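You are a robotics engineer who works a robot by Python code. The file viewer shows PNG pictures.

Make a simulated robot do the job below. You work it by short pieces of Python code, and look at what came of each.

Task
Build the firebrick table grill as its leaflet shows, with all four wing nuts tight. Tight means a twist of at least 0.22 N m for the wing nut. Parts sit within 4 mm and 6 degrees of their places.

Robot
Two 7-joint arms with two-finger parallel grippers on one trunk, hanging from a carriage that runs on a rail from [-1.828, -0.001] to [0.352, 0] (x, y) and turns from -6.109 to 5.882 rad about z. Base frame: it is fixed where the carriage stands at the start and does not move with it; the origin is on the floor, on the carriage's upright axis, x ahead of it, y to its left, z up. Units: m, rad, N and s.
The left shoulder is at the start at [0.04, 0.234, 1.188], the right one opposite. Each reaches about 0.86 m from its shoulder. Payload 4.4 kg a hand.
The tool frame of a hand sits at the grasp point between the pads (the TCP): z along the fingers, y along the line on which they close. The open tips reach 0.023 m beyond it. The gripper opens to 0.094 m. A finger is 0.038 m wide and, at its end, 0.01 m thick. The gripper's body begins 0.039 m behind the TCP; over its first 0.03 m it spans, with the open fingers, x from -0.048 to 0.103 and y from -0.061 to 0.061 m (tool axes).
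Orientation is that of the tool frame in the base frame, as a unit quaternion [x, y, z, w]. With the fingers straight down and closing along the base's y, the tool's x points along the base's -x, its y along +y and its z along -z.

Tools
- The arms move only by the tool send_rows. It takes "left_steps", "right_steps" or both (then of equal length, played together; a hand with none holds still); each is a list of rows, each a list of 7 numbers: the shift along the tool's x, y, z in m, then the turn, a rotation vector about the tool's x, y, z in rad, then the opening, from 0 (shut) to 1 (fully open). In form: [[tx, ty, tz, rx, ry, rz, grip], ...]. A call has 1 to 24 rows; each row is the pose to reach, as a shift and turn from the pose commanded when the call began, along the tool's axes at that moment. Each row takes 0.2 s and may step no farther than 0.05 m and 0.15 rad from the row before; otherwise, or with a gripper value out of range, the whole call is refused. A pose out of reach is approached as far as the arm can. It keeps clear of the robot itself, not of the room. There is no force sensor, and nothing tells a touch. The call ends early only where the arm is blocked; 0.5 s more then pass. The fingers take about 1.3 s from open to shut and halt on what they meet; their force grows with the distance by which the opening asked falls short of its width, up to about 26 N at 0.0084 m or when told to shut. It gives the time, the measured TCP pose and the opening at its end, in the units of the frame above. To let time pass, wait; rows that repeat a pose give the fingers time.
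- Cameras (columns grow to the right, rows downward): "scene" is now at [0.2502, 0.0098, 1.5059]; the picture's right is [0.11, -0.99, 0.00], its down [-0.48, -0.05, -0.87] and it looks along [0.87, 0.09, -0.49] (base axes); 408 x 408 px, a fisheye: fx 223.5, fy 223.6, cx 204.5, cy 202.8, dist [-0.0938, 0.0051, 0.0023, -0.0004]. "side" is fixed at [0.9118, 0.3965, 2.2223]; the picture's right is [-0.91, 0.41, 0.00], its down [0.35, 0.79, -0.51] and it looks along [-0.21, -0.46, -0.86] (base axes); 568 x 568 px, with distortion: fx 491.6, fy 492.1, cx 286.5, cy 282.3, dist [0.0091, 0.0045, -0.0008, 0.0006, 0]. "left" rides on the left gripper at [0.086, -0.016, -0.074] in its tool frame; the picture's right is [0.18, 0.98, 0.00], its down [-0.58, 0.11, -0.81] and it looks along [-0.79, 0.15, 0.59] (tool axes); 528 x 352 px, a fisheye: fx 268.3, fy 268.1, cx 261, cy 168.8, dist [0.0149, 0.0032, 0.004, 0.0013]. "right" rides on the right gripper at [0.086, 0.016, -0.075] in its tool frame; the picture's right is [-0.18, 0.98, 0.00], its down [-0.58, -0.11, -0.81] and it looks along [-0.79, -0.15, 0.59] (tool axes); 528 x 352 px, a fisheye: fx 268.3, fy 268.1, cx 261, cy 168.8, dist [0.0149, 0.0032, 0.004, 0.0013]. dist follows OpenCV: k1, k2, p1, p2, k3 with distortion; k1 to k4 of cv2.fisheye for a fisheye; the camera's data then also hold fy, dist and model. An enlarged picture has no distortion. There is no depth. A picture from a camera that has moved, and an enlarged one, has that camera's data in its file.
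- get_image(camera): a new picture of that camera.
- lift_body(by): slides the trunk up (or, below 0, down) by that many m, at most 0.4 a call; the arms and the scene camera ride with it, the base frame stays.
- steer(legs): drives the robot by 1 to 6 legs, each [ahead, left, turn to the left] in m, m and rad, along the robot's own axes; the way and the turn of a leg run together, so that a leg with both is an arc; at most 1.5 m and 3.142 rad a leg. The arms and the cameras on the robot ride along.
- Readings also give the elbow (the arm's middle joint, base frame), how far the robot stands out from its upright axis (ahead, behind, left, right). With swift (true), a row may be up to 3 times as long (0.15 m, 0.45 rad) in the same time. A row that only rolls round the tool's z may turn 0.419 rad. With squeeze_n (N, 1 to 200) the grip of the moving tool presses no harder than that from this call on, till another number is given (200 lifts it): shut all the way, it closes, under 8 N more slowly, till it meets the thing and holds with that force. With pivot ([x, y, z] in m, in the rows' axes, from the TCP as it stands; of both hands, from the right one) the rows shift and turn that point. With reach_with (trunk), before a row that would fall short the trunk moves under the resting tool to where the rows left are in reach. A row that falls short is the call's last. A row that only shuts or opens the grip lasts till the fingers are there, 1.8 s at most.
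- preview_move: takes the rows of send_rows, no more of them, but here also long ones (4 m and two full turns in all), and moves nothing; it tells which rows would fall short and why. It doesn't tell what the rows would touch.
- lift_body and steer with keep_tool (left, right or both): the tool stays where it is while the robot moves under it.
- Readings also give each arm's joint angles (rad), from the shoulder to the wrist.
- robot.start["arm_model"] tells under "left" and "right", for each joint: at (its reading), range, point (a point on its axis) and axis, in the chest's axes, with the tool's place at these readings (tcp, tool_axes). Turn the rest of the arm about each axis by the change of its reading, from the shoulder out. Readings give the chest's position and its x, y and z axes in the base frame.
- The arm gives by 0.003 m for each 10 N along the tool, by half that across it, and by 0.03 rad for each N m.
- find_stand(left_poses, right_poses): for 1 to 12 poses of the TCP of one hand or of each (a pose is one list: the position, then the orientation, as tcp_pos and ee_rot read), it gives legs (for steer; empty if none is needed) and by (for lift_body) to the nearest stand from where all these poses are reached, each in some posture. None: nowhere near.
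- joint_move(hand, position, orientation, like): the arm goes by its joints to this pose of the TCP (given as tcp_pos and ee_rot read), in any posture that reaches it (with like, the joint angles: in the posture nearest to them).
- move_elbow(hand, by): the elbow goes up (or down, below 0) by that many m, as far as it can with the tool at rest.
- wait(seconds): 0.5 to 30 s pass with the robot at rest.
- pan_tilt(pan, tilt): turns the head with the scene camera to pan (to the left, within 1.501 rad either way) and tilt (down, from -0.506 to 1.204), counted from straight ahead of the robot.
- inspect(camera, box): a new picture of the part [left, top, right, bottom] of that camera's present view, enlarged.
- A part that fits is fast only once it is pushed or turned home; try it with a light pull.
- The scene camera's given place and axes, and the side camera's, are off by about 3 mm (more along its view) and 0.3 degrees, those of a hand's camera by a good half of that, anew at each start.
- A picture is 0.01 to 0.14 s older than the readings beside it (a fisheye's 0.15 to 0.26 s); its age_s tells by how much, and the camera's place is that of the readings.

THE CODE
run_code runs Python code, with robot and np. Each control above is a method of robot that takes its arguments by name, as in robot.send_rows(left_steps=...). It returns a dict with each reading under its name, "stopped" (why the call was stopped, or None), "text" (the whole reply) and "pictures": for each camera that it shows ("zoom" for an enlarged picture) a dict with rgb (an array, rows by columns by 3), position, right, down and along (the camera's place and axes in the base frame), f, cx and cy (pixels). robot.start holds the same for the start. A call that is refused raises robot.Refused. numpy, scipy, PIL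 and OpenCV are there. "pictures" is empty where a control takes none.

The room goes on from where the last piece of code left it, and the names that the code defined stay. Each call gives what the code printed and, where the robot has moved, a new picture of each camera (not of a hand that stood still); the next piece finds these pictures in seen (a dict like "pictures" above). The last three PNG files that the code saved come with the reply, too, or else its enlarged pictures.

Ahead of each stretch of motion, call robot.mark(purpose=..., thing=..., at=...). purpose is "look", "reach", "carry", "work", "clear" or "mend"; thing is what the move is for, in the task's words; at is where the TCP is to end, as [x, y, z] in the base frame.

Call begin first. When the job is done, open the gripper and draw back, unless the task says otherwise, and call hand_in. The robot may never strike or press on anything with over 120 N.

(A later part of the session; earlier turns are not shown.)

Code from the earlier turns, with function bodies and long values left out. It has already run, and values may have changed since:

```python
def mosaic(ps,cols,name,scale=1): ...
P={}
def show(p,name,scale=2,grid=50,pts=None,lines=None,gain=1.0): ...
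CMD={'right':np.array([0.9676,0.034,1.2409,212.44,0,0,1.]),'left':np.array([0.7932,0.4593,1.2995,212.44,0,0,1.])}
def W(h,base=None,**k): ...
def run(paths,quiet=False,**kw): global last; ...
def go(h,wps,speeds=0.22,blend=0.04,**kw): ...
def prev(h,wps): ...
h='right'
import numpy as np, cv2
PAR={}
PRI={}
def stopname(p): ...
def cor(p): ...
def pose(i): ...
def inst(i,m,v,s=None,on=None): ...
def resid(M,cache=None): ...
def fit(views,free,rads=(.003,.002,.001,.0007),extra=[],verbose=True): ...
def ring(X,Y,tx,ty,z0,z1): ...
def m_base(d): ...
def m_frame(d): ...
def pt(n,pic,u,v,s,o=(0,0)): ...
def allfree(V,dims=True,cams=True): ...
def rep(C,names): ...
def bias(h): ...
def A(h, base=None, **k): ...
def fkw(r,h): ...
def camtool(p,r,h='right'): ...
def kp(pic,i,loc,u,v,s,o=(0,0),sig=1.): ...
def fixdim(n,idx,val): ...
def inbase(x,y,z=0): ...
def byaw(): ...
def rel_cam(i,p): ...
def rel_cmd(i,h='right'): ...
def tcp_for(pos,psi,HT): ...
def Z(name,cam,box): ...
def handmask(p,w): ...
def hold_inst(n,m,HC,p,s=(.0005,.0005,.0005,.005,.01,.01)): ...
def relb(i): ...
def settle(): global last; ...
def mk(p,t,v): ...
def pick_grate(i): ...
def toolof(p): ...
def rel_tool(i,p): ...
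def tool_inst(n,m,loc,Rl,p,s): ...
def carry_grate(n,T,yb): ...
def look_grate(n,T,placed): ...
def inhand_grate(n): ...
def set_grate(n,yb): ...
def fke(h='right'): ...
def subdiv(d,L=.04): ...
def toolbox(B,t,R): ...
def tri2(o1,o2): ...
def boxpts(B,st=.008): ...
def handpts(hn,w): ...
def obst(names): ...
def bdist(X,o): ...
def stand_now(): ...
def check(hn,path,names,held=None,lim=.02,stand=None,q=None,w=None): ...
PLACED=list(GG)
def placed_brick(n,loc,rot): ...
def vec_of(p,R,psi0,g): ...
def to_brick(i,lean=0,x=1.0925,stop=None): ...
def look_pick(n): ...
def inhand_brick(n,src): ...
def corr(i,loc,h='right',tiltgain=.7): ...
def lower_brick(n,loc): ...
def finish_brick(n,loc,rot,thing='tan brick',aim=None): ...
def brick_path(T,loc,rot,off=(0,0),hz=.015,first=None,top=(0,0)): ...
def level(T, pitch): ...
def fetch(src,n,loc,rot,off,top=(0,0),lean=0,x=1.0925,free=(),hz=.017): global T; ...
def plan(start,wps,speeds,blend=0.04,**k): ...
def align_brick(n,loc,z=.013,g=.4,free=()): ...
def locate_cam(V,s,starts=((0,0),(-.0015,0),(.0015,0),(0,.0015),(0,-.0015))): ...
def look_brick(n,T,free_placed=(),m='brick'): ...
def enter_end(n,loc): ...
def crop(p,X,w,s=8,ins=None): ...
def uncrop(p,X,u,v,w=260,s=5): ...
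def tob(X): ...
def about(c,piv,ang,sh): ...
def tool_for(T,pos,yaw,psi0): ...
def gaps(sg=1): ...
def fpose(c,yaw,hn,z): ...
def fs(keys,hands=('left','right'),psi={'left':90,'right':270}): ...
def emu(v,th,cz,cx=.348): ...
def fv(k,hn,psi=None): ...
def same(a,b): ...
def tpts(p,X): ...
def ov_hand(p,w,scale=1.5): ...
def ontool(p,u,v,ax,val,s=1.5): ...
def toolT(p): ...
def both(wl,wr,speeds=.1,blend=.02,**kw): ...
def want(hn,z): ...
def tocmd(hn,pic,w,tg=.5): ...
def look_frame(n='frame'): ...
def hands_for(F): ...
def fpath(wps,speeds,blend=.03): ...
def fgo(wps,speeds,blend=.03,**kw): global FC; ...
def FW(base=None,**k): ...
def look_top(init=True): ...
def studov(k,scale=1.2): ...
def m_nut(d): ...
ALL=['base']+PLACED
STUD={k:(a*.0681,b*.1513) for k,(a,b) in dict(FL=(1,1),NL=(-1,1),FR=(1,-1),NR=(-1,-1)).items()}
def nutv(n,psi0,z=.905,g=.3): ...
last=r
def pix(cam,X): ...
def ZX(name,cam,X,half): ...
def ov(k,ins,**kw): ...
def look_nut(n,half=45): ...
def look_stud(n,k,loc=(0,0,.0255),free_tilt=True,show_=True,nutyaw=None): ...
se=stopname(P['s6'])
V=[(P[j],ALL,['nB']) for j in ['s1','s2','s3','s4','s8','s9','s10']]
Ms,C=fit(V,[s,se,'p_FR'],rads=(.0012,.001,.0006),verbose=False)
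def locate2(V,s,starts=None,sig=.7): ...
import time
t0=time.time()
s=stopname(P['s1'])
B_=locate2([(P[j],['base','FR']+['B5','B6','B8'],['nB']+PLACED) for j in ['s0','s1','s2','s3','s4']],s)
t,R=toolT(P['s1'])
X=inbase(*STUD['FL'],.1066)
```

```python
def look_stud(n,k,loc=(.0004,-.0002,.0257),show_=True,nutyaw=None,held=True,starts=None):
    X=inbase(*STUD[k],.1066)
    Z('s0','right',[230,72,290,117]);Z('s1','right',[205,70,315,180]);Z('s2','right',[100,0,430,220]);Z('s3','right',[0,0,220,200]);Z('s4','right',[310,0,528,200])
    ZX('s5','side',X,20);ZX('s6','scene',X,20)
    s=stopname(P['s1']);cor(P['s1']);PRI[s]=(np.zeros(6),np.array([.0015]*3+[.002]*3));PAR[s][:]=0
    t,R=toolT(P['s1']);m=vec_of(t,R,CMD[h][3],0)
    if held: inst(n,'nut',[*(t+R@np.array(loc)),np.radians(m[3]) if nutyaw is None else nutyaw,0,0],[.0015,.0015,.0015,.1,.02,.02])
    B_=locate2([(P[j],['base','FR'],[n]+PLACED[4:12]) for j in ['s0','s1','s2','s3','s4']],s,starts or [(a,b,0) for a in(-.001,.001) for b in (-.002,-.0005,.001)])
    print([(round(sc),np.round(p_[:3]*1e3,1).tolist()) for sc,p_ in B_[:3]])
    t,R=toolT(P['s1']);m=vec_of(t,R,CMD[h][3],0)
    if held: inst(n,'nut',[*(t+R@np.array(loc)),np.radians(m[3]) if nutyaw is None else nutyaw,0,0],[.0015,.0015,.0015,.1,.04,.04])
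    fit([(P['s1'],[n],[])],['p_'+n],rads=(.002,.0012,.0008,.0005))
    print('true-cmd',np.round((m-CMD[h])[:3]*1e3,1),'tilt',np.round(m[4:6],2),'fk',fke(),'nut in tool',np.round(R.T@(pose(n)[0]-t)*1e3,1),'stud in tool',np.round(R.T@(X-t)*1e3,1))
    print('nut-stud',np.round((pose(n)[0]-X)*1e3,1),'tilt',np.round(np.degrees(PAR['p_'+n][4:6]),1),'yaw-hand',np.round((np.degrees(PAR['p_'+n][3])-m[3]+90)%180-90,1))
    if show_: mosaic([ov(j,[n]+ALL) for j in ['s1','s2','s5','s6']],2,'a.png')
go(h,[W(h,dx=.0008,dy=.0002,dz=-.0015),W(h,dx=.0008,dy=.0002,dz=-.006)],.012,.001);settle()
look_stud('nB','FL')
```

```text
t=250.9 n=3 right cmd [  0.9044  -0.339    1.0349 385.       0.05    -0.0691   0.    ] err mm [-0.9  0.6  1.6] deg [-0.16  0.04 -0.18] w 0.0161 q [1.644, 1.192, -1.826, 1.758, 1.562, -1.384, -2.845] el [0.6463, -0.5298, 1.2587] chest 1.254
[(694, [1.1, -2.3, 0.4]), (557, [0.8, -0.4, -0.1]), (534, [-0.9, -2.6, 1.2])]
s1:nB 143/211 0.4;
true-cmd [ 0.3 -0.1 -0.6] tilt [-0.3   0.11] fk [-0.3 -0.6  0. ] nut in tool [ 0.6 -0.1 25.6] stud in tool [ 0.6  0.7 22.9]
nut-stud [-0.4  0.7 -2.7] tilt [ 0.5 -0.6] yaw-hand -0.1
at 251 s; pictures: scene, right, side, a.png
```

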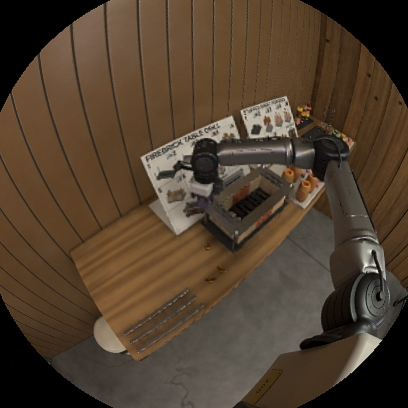

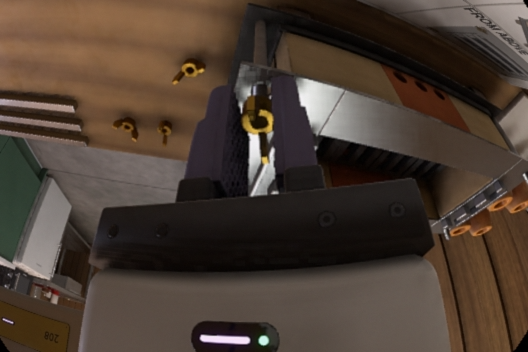

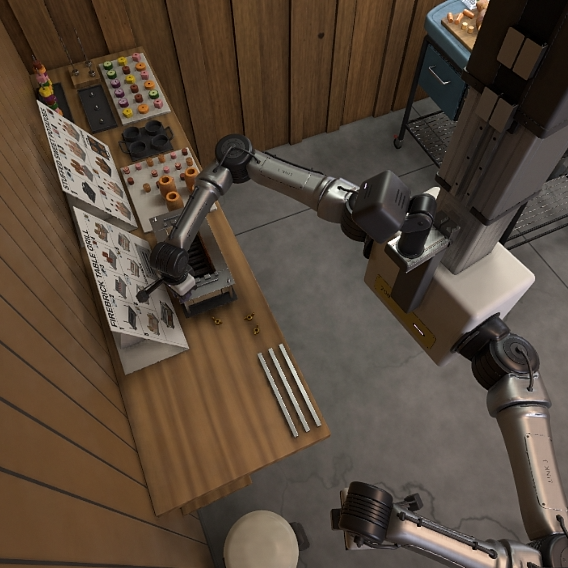

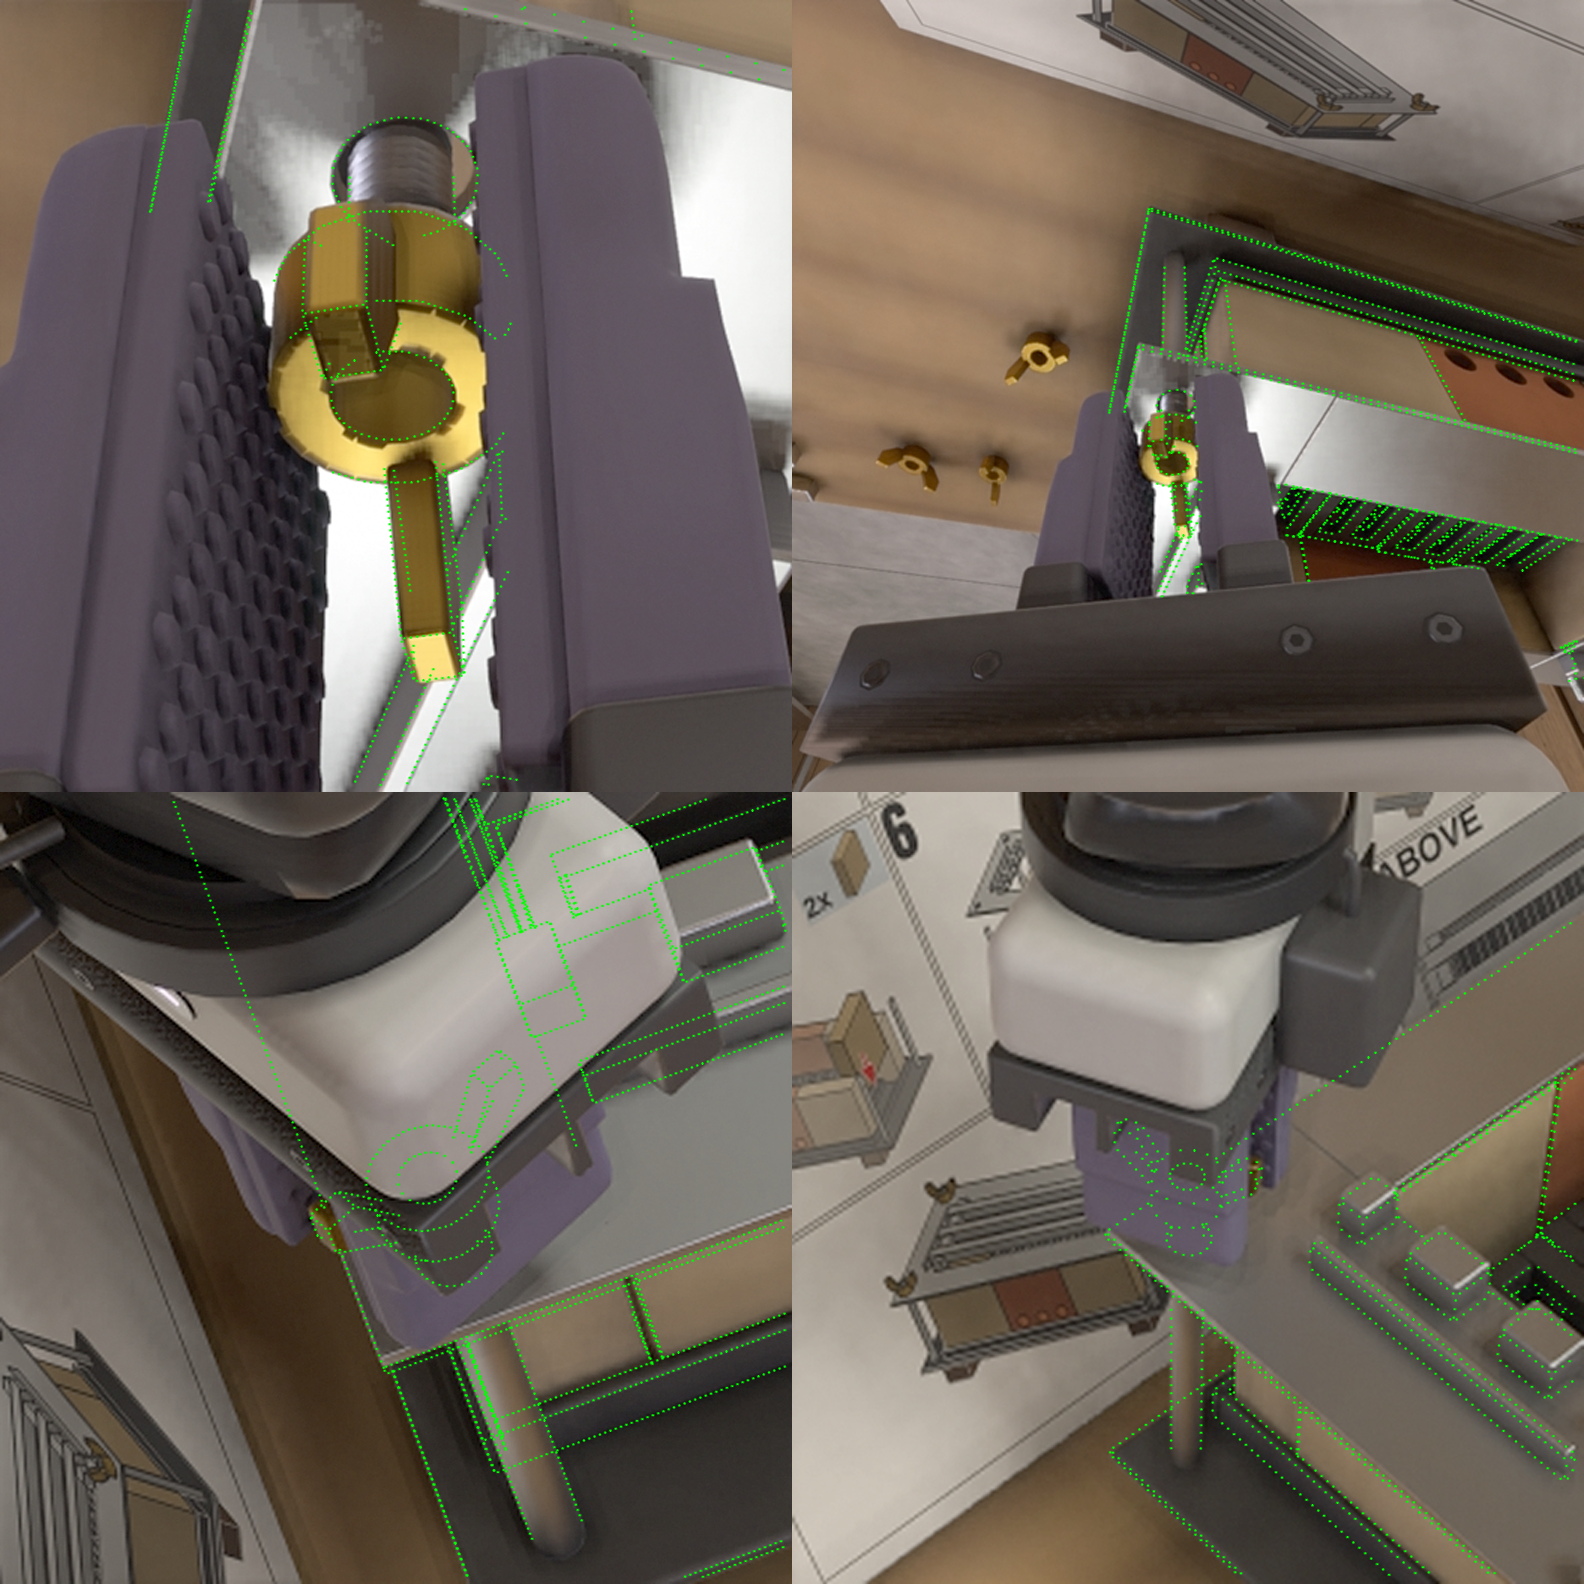

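```python
go(h,[W(h,dx=.0002,dy=-.0005,dz=-.004)],.012);settle()
look_stud('nB','FL',starts=[(.001,-.0022,0),(0,-.001,0)])
```

```text
t=252.1 n=2 right cmd [  0.9046  -0.3395   1.0309 385.       0.05    -0.0691   0.    ] err mm [-1.5 -0.7  2.2] deg [-0.16  0.04 -0.04] w 0.0161 q [1.637, 1.194, -1.827, 1.758, 1.557, -1.374, -2.845] el [0.6447, -0.5279, 1.2564] chest 1.254
[(476, [0.7, -0.9, -0.5]), (457, [0.3, -0.5, -0.2])]
s1:nB 144/211 0.4;
true-cmd [1.9 0.1 0.3] tilt [-0.29 -0.16] fk [-0.6 -0.8  0.6] nut in tool [ 0.6 -0.1 25.5] stud in tool [-1.  -0.3 19.8]
nut-stud [ 1.5  0.4 -5.7] tilt [ 0.4 -0.8] yaw-hand -0.1
at 253 s; pictures: scene, right, side, a.png
```

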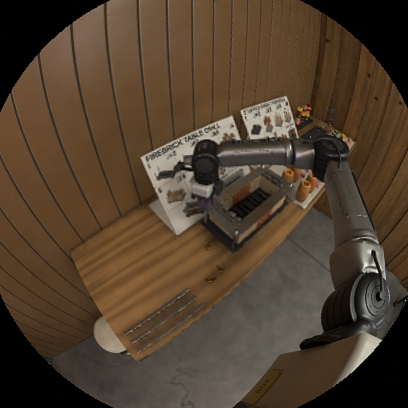

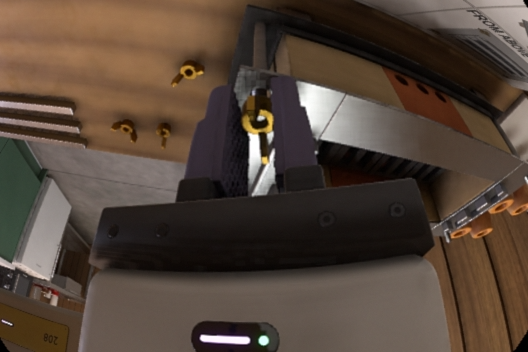

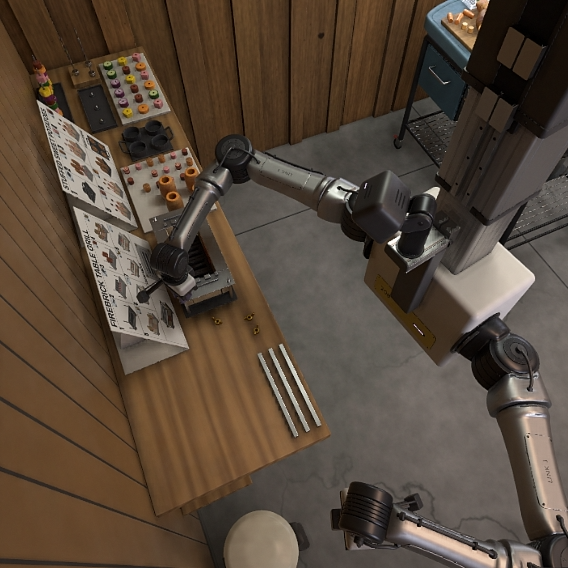

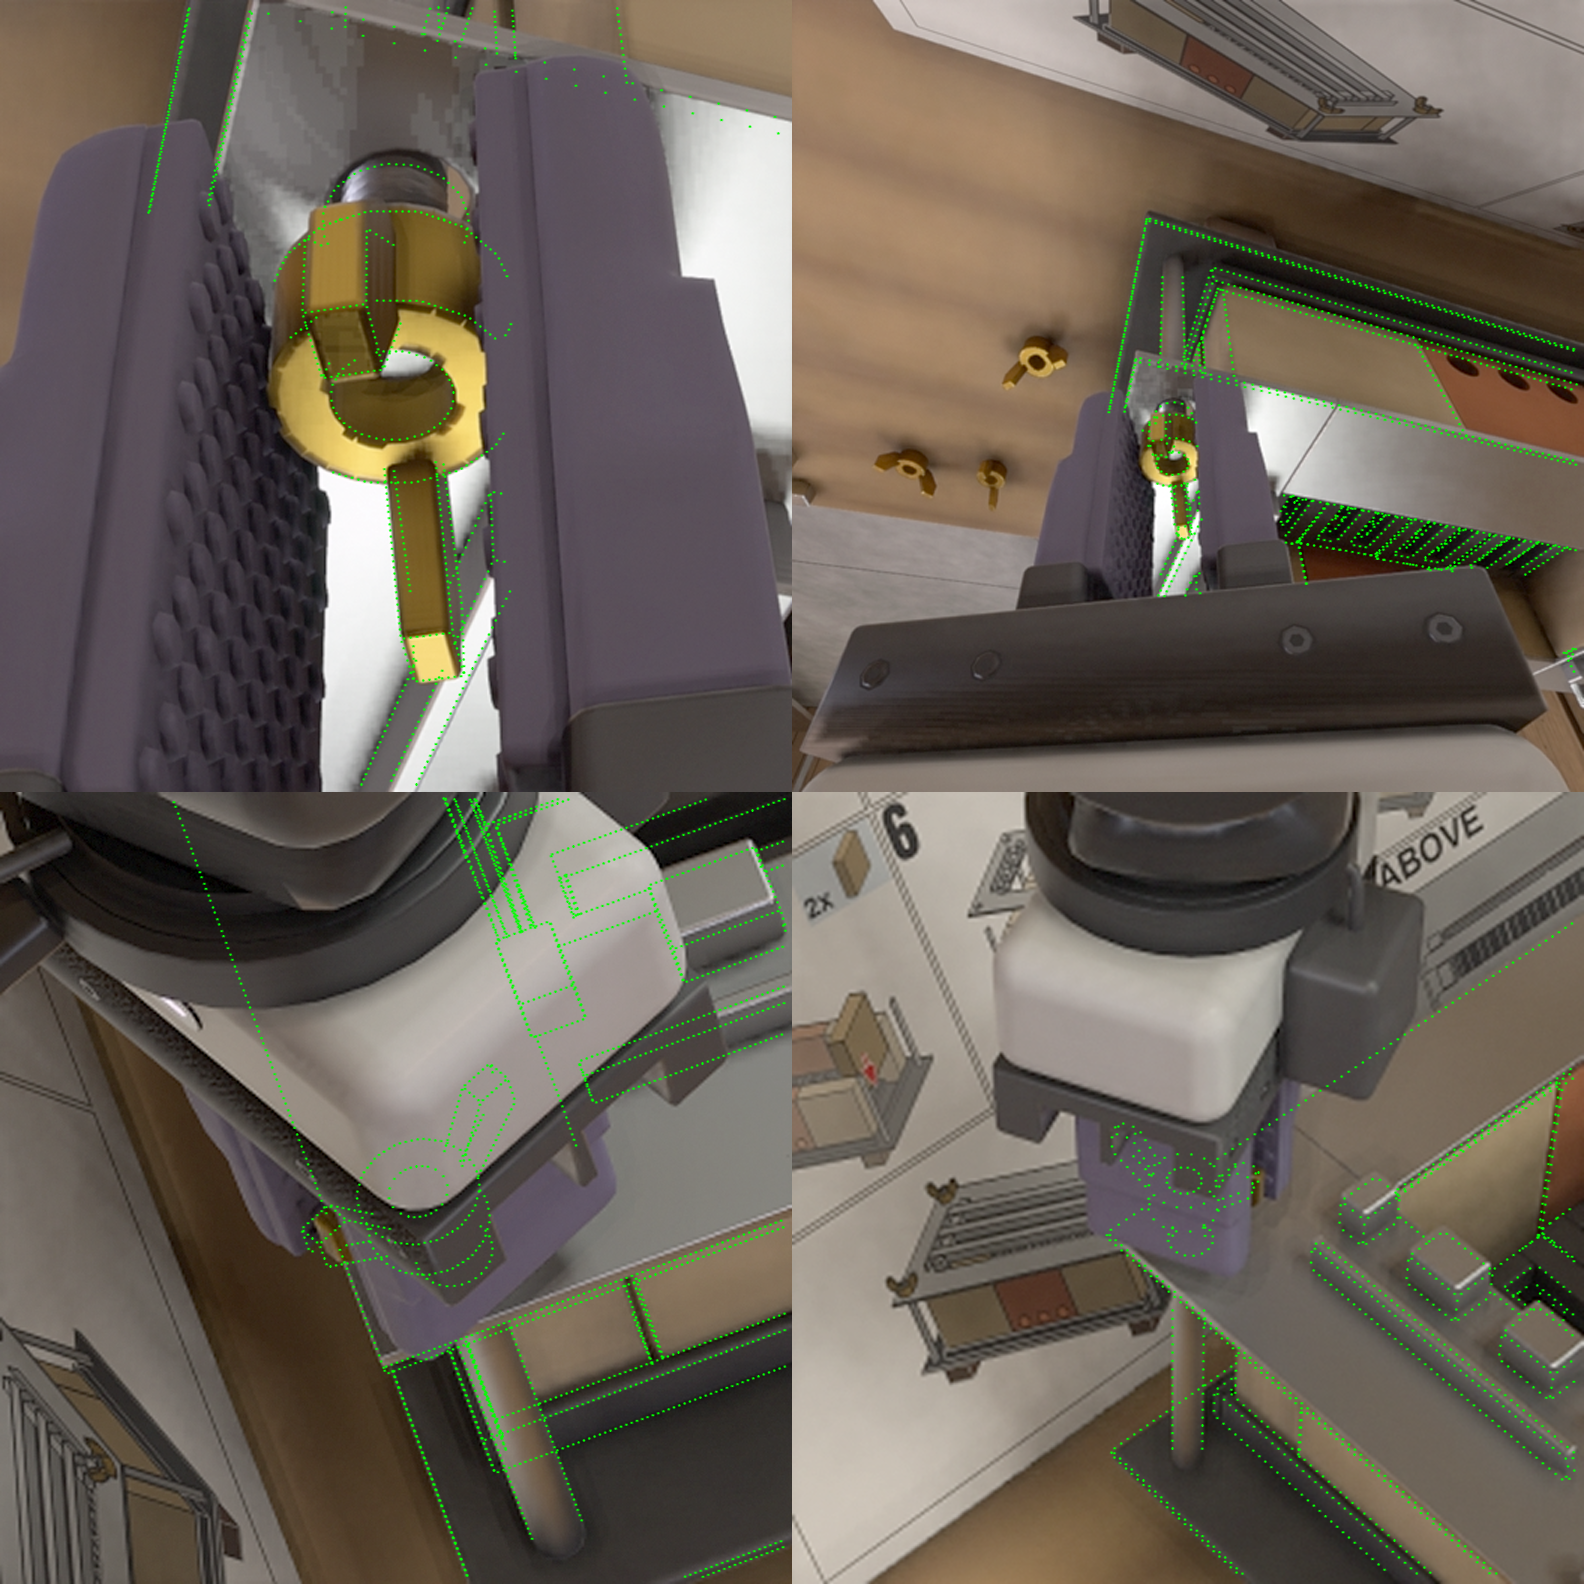

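```python
go(h,[W(h,dx=.0003,dz=-.005)],.012);settle()
look_stud('nB','FL',starts=[(.001,-.0022,0),(.001,-.0022,.001),(.002,-.002,0),(0,-.001,0)])
```

```text
t=253.4 n=3 right cmd [  0.9049  -0.3395   1.0259 385.       0.05    -0.0691   0.    ] err mm [-0.2 -1.6  2.1] deg [-0.16  0.04 -0.18] w 0.0161 q [1.628, 1.19, -1.829, 1.752, 1.553, -1.367, -2.847] el [0.6464, -0.5287, 1.255] chest 1.2541
[(677, [-0.0, -2.4, 2.1]), (645, [0.2, -1.8, 1.6]), (456, [0.2, -2.1, -0.3])]
s1:nB 146/214 0.4;
true-cmd [ 0.  -0.3  0. ] tilt [-0.41  0.13] fk [-0.1 -0.4  1.6] nut in tool [ 0.9 -0.  25.8] stud in tool [ 0.7 -0.  14.5]
nut-stud [  0.2  -0.  -11.3] tilt [-0.  -0.8] yaw-hand -0.6
at 254 s; pictures: scene, right, side, a.png
```

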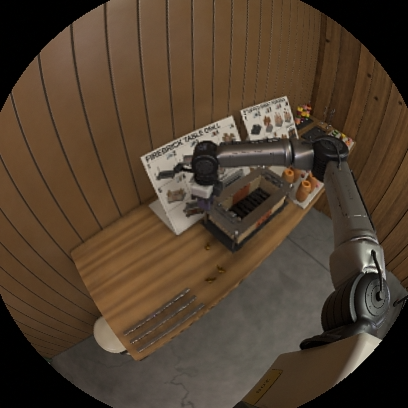

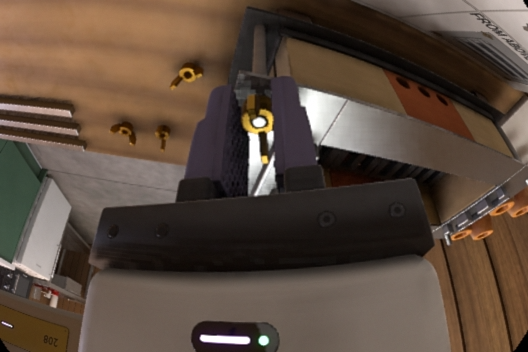

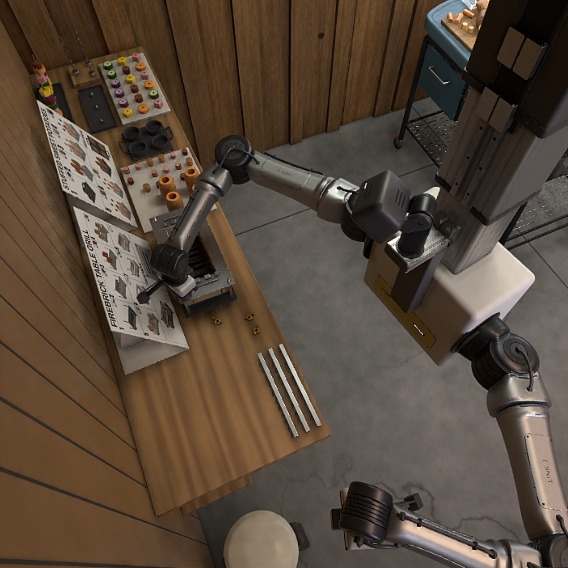

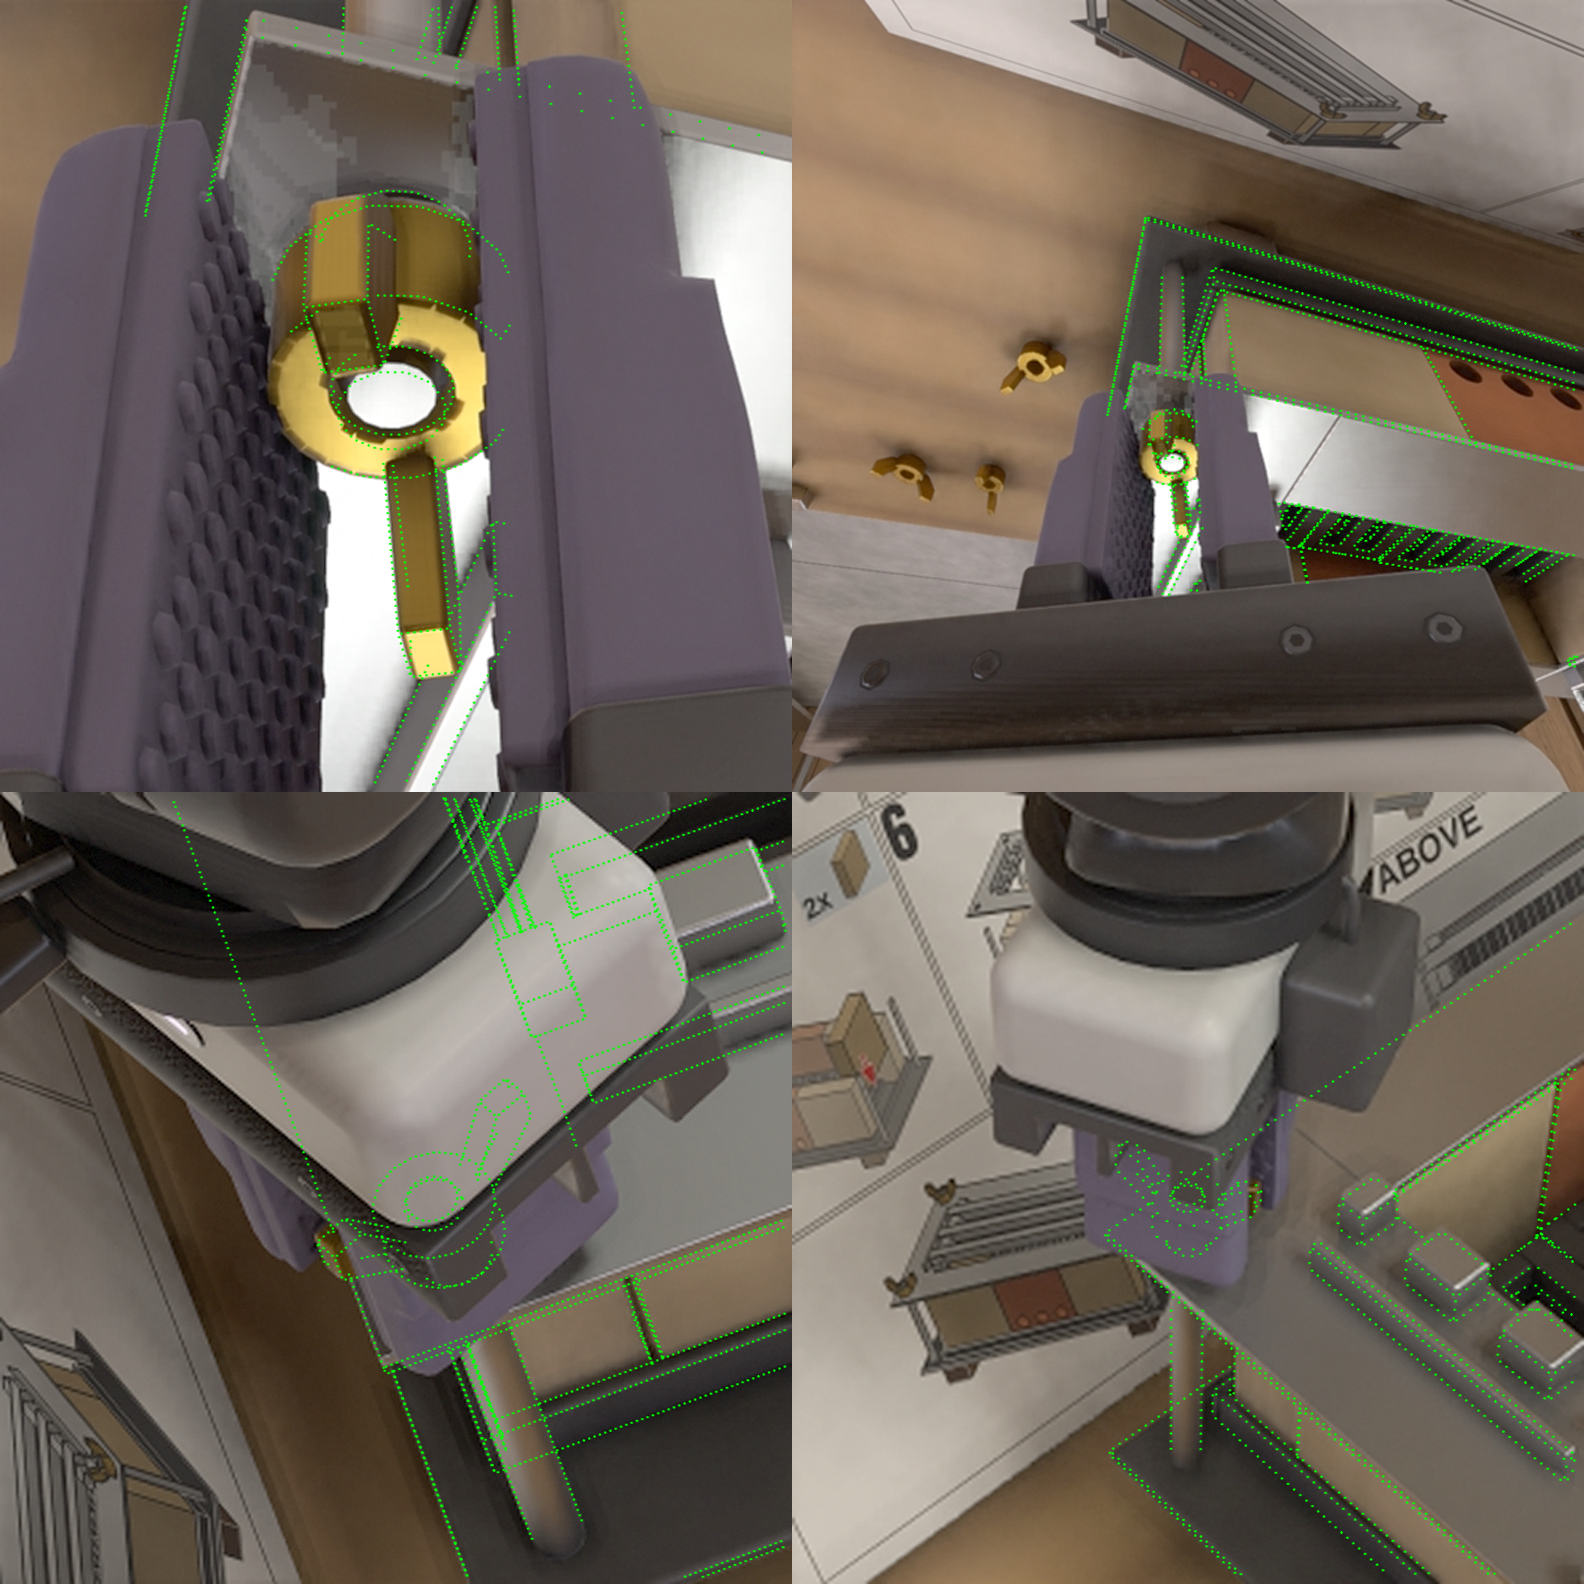

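```python
go(h,[W(h,dz=-.0025)],.012);settle();print(fke())
P['s1_prev']=P['s1']
Z('s1','right',[205,70,315,180]);Z('s0','right',[235,95,285,135])
mosaic([show(P[j],None,1.5,gain=1.5) for j in ['s1_prev','s1']],2,'a.png')
```

```text
t=254.4 n=2 right cmd [  0.9049  -0.3395   1.0234 385.       0.05    -0.0691   0.    ] err mm [-0.2 -1.6  4.6] deg [-0.16  0.04 -0.18] w 0.0161 q [1.627, 1.19, -1.827, 1.754, 1.553, -1.367, -2.845] el [0.6464, -0.5287, 1.255] chest 1.2542
[-0.2 -1.1  4. ]
at 255 s; pictures: scene, side, a.png
```

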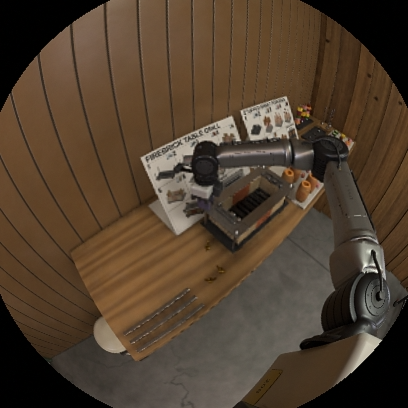

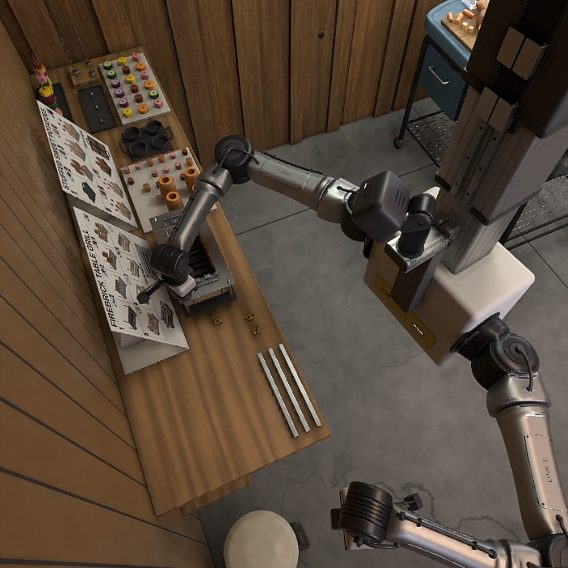

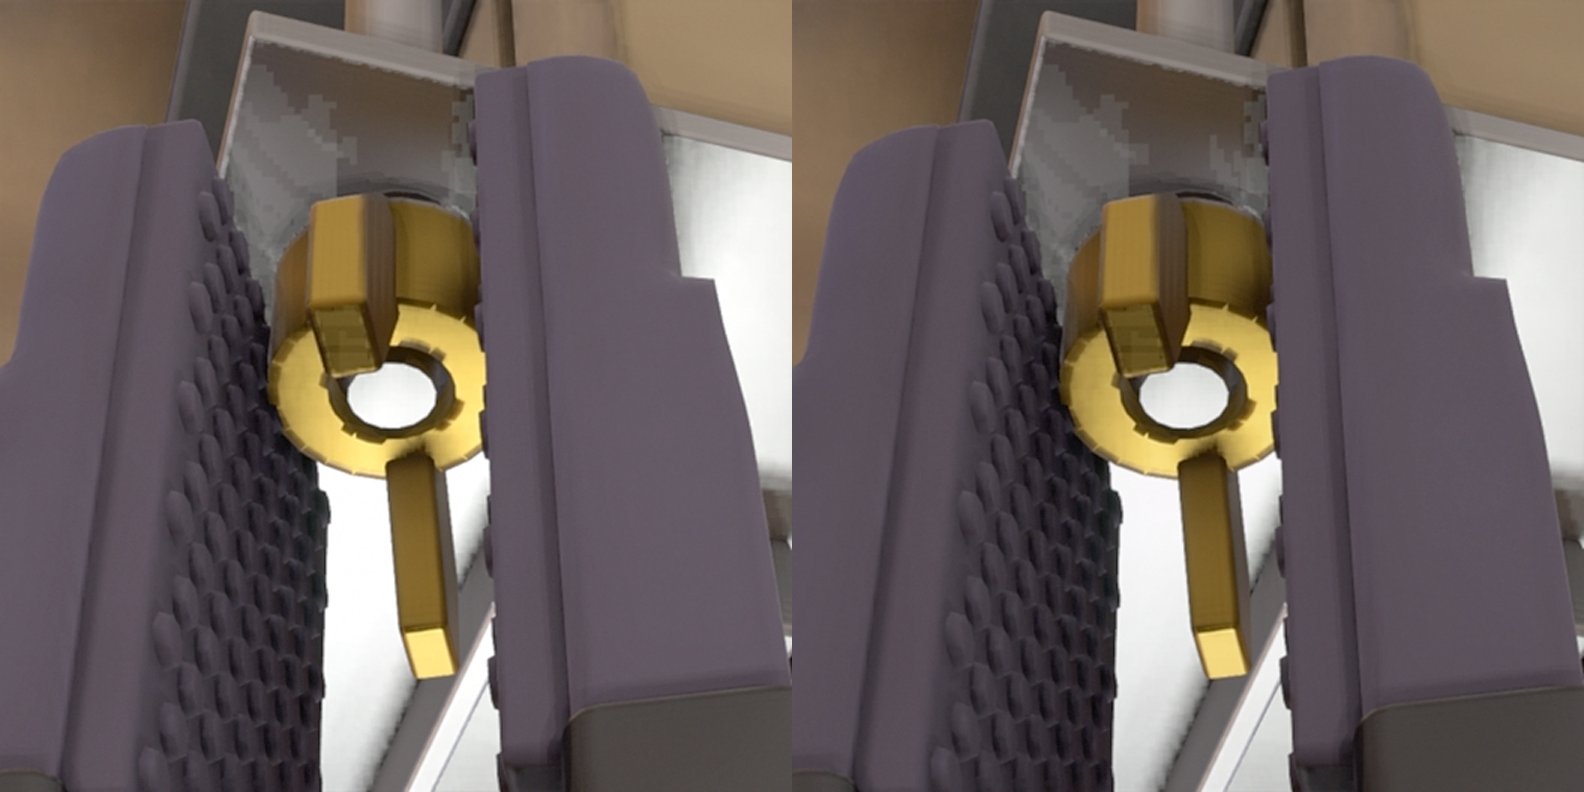

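```python
def roll_path(deg,step=20,g=None,dz=0,start=None):
    c=CMD[h] if start is None else start;n=int(np.ceil(abs(deg)/step))+1
    w=np.ones(n);w[0]=w[-1]=.5;f=np.cumsum(w)/w.sum()
    return np.array([W(h,c,dpsi=-deg*a,dz=dz*a,**({} if g is None else {'g':g})) for a in f])
mk('work','wing nut',CMD[h])
z0=fkw(last,h)[0][2]
run({h:roll_path(180)});settle();print(fke(),(fkw(last,h)[0][2]-z0)*1e3)
P['s1_prev']=P['s1']
look_stud('nB','FL',loc=(.0008,0,.0257),starts=[(a,b,0) for a in(-.001,.001) for b in (-.001,.001)])
mosaic([show(P[j],None,1.5,gain=1.5) for j in ['s1_prev','s1']],2,'b.png')
```

```text
t=257.3 n=10 right cmd [  0.9049  -0.3395   1.0234 205.       0.05    -0.0691   0.    ] err mm [-1.5 -0.4  3.3] deg [0.04 0.21 0.07] w 0.0161 q [1.573, 1.19, -1.772, 1.749, 1.536, -1.375, 0.29] el [0.6462, -0.529, 1.2509] chest 1.2593
[0.1 0.5 3.7] -0.3072591396064972
[(619, [0.4, -0.3, 1.5]), (572, [0.5, -0.6, 0.1]), (443, [-0.2, 0.5, 0.7])]
s1:nB 164/218 0.6;
true-cmd [1.8 0.2 2.1] tilt [0.29 0.22] fk [0.1 0.5 3.7] nut in tool [ 0.9 -0.4 25.7] stud in tool [ 1.2  0.2 14.1]
nut-stud [  0.5  -0.3 -11.6] tilt [-0.9 -0.3] yaw-hand -0.6
at 258 s; pictures: scene, right, side, a.png, b.png
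```

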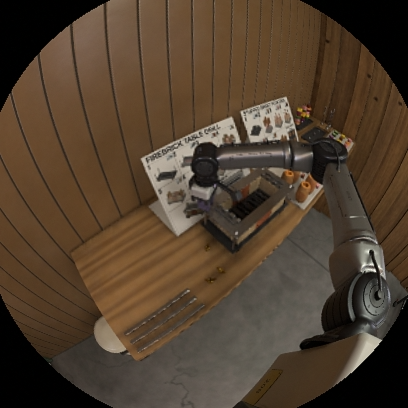

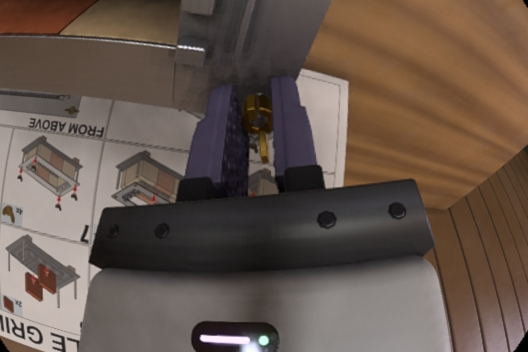

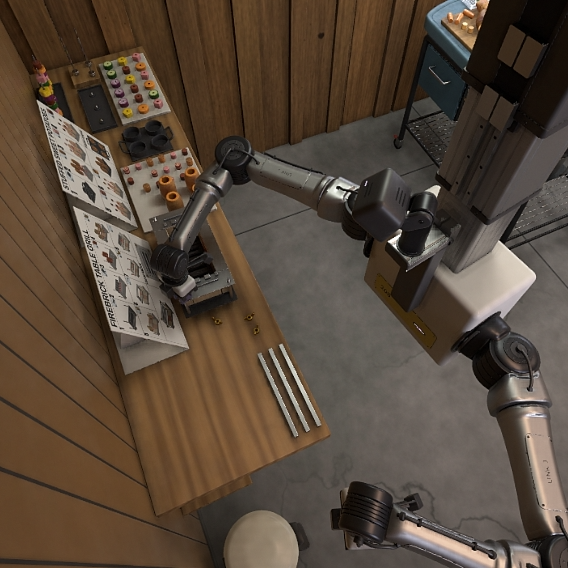

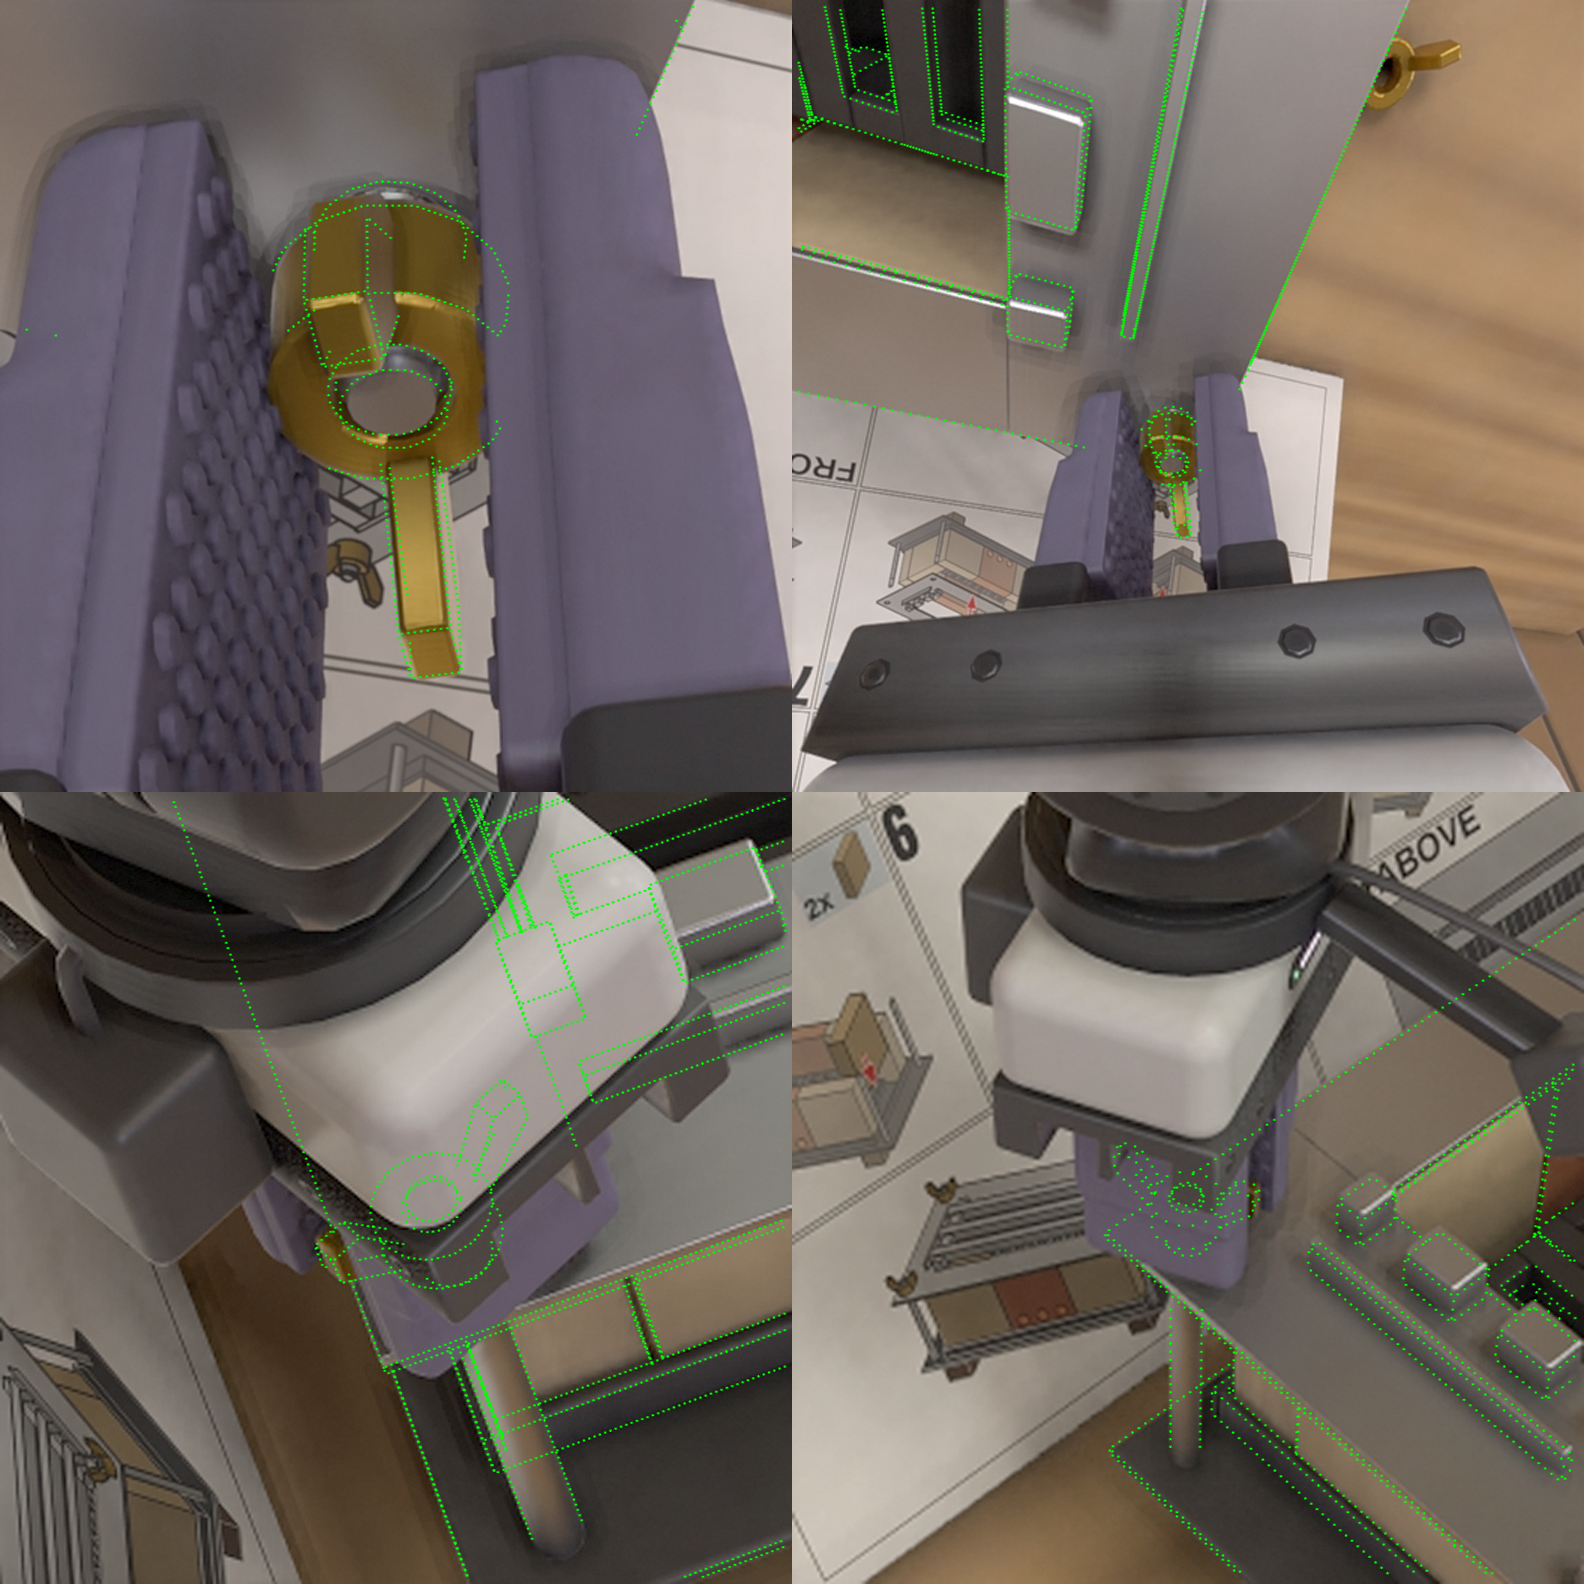

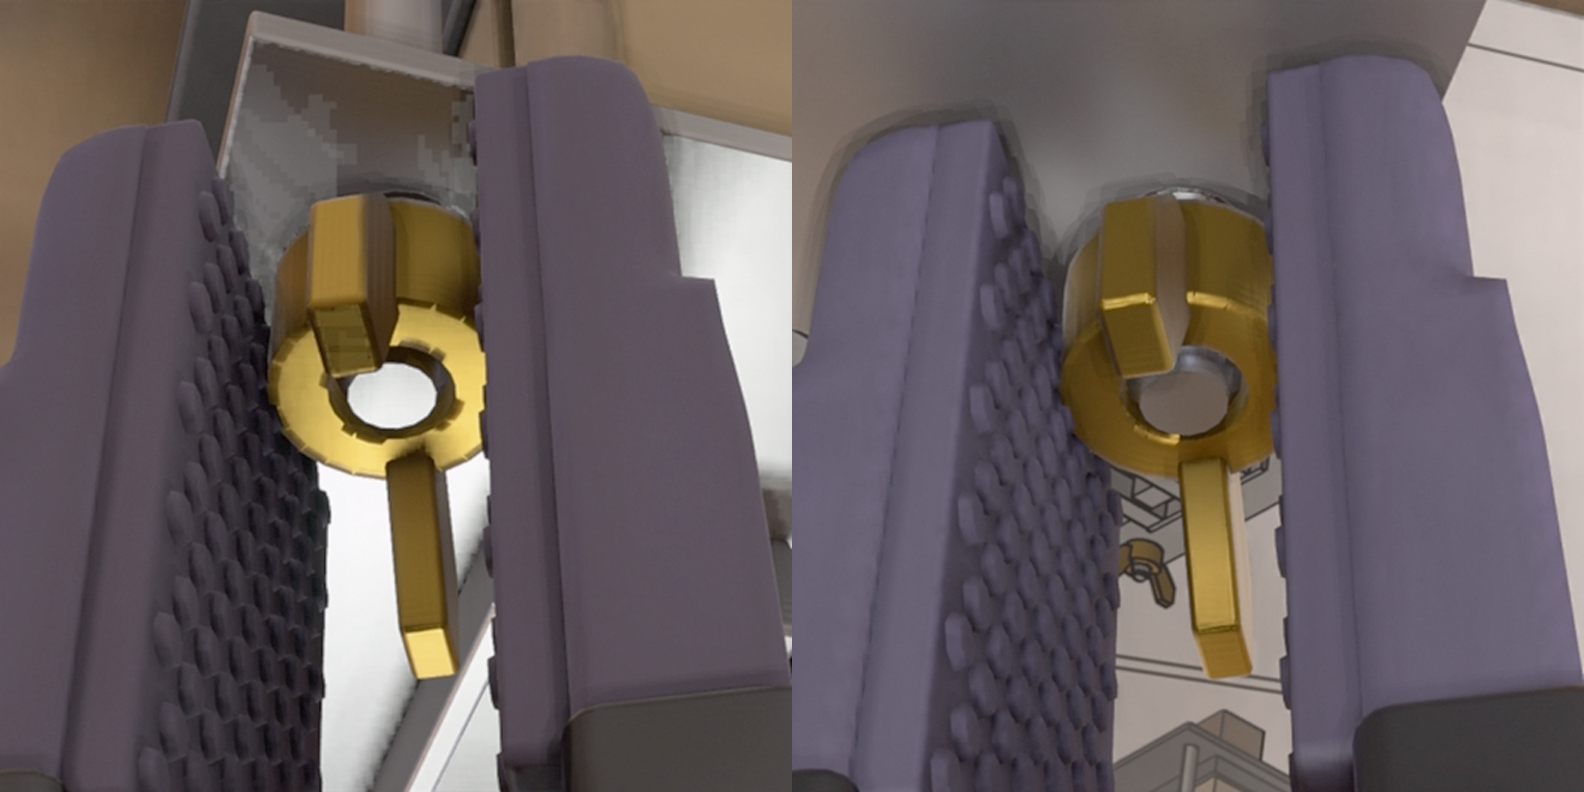

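```python
for ps in [56,52,50,45,35,20]:
    print(ps,end=' ');prev(h,[W(h,psi=130),W(h,psi=ps)])
for ps in [388,392,396,402,412,430]:
    print(ps,end=' ');prev(h,[W(h,psi=300),W(h,psi=ps)])
```

```text
56 every row is in reach
52 every row is in reach
50 every row is in reach
45 every row is in reach
35 right hand would fall short: row 2 (row 2: joint 6, 7 at its end (1 is at the shoulder); short by 0.001 m and 0.052 rad; another posture of the arm reaches the last pose; with reach_with the robot looks for a place from which the rows are in reach)
20 right hand would fall short: row 2 (row 2: joint 6, 7 at its end (1 is at the shoulder); short by 0.002 m and 0.297 rad; another posture of the arm reaches the last pose; with reach_with the robot looks for a place from which the rows are in reach)
388 every row is in reach
392 every row is in reach
396 every row is in reach
402 right hand would fall short: row 2 (row 2: joint 7 at its end (1 is at the shoulder); short by 0.0 m and 0.14 rad; another posture of the arm reaches the last pose; with reach_with the robot looks for a place from which the rows are in reach)
412 right hand would fall short: row 2 (row 2: joint 7 at its end (1 is at the shoulder); short by 0.001 m and 0.297 rad; another posture of the arm reaches the last pose; with reach_with the robot looks for a place from which the rows are in reach)
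430 right hand would fall short: row 2 (row 2: joint 7 at its end (1 is at the shoulder); short by 0.001 m and 0.611 rad; another posture of the arm reaches the last pose; with reach_with the robot looks for a place from which the rows are in reach)
at 258 s; pictures: scene, side
```

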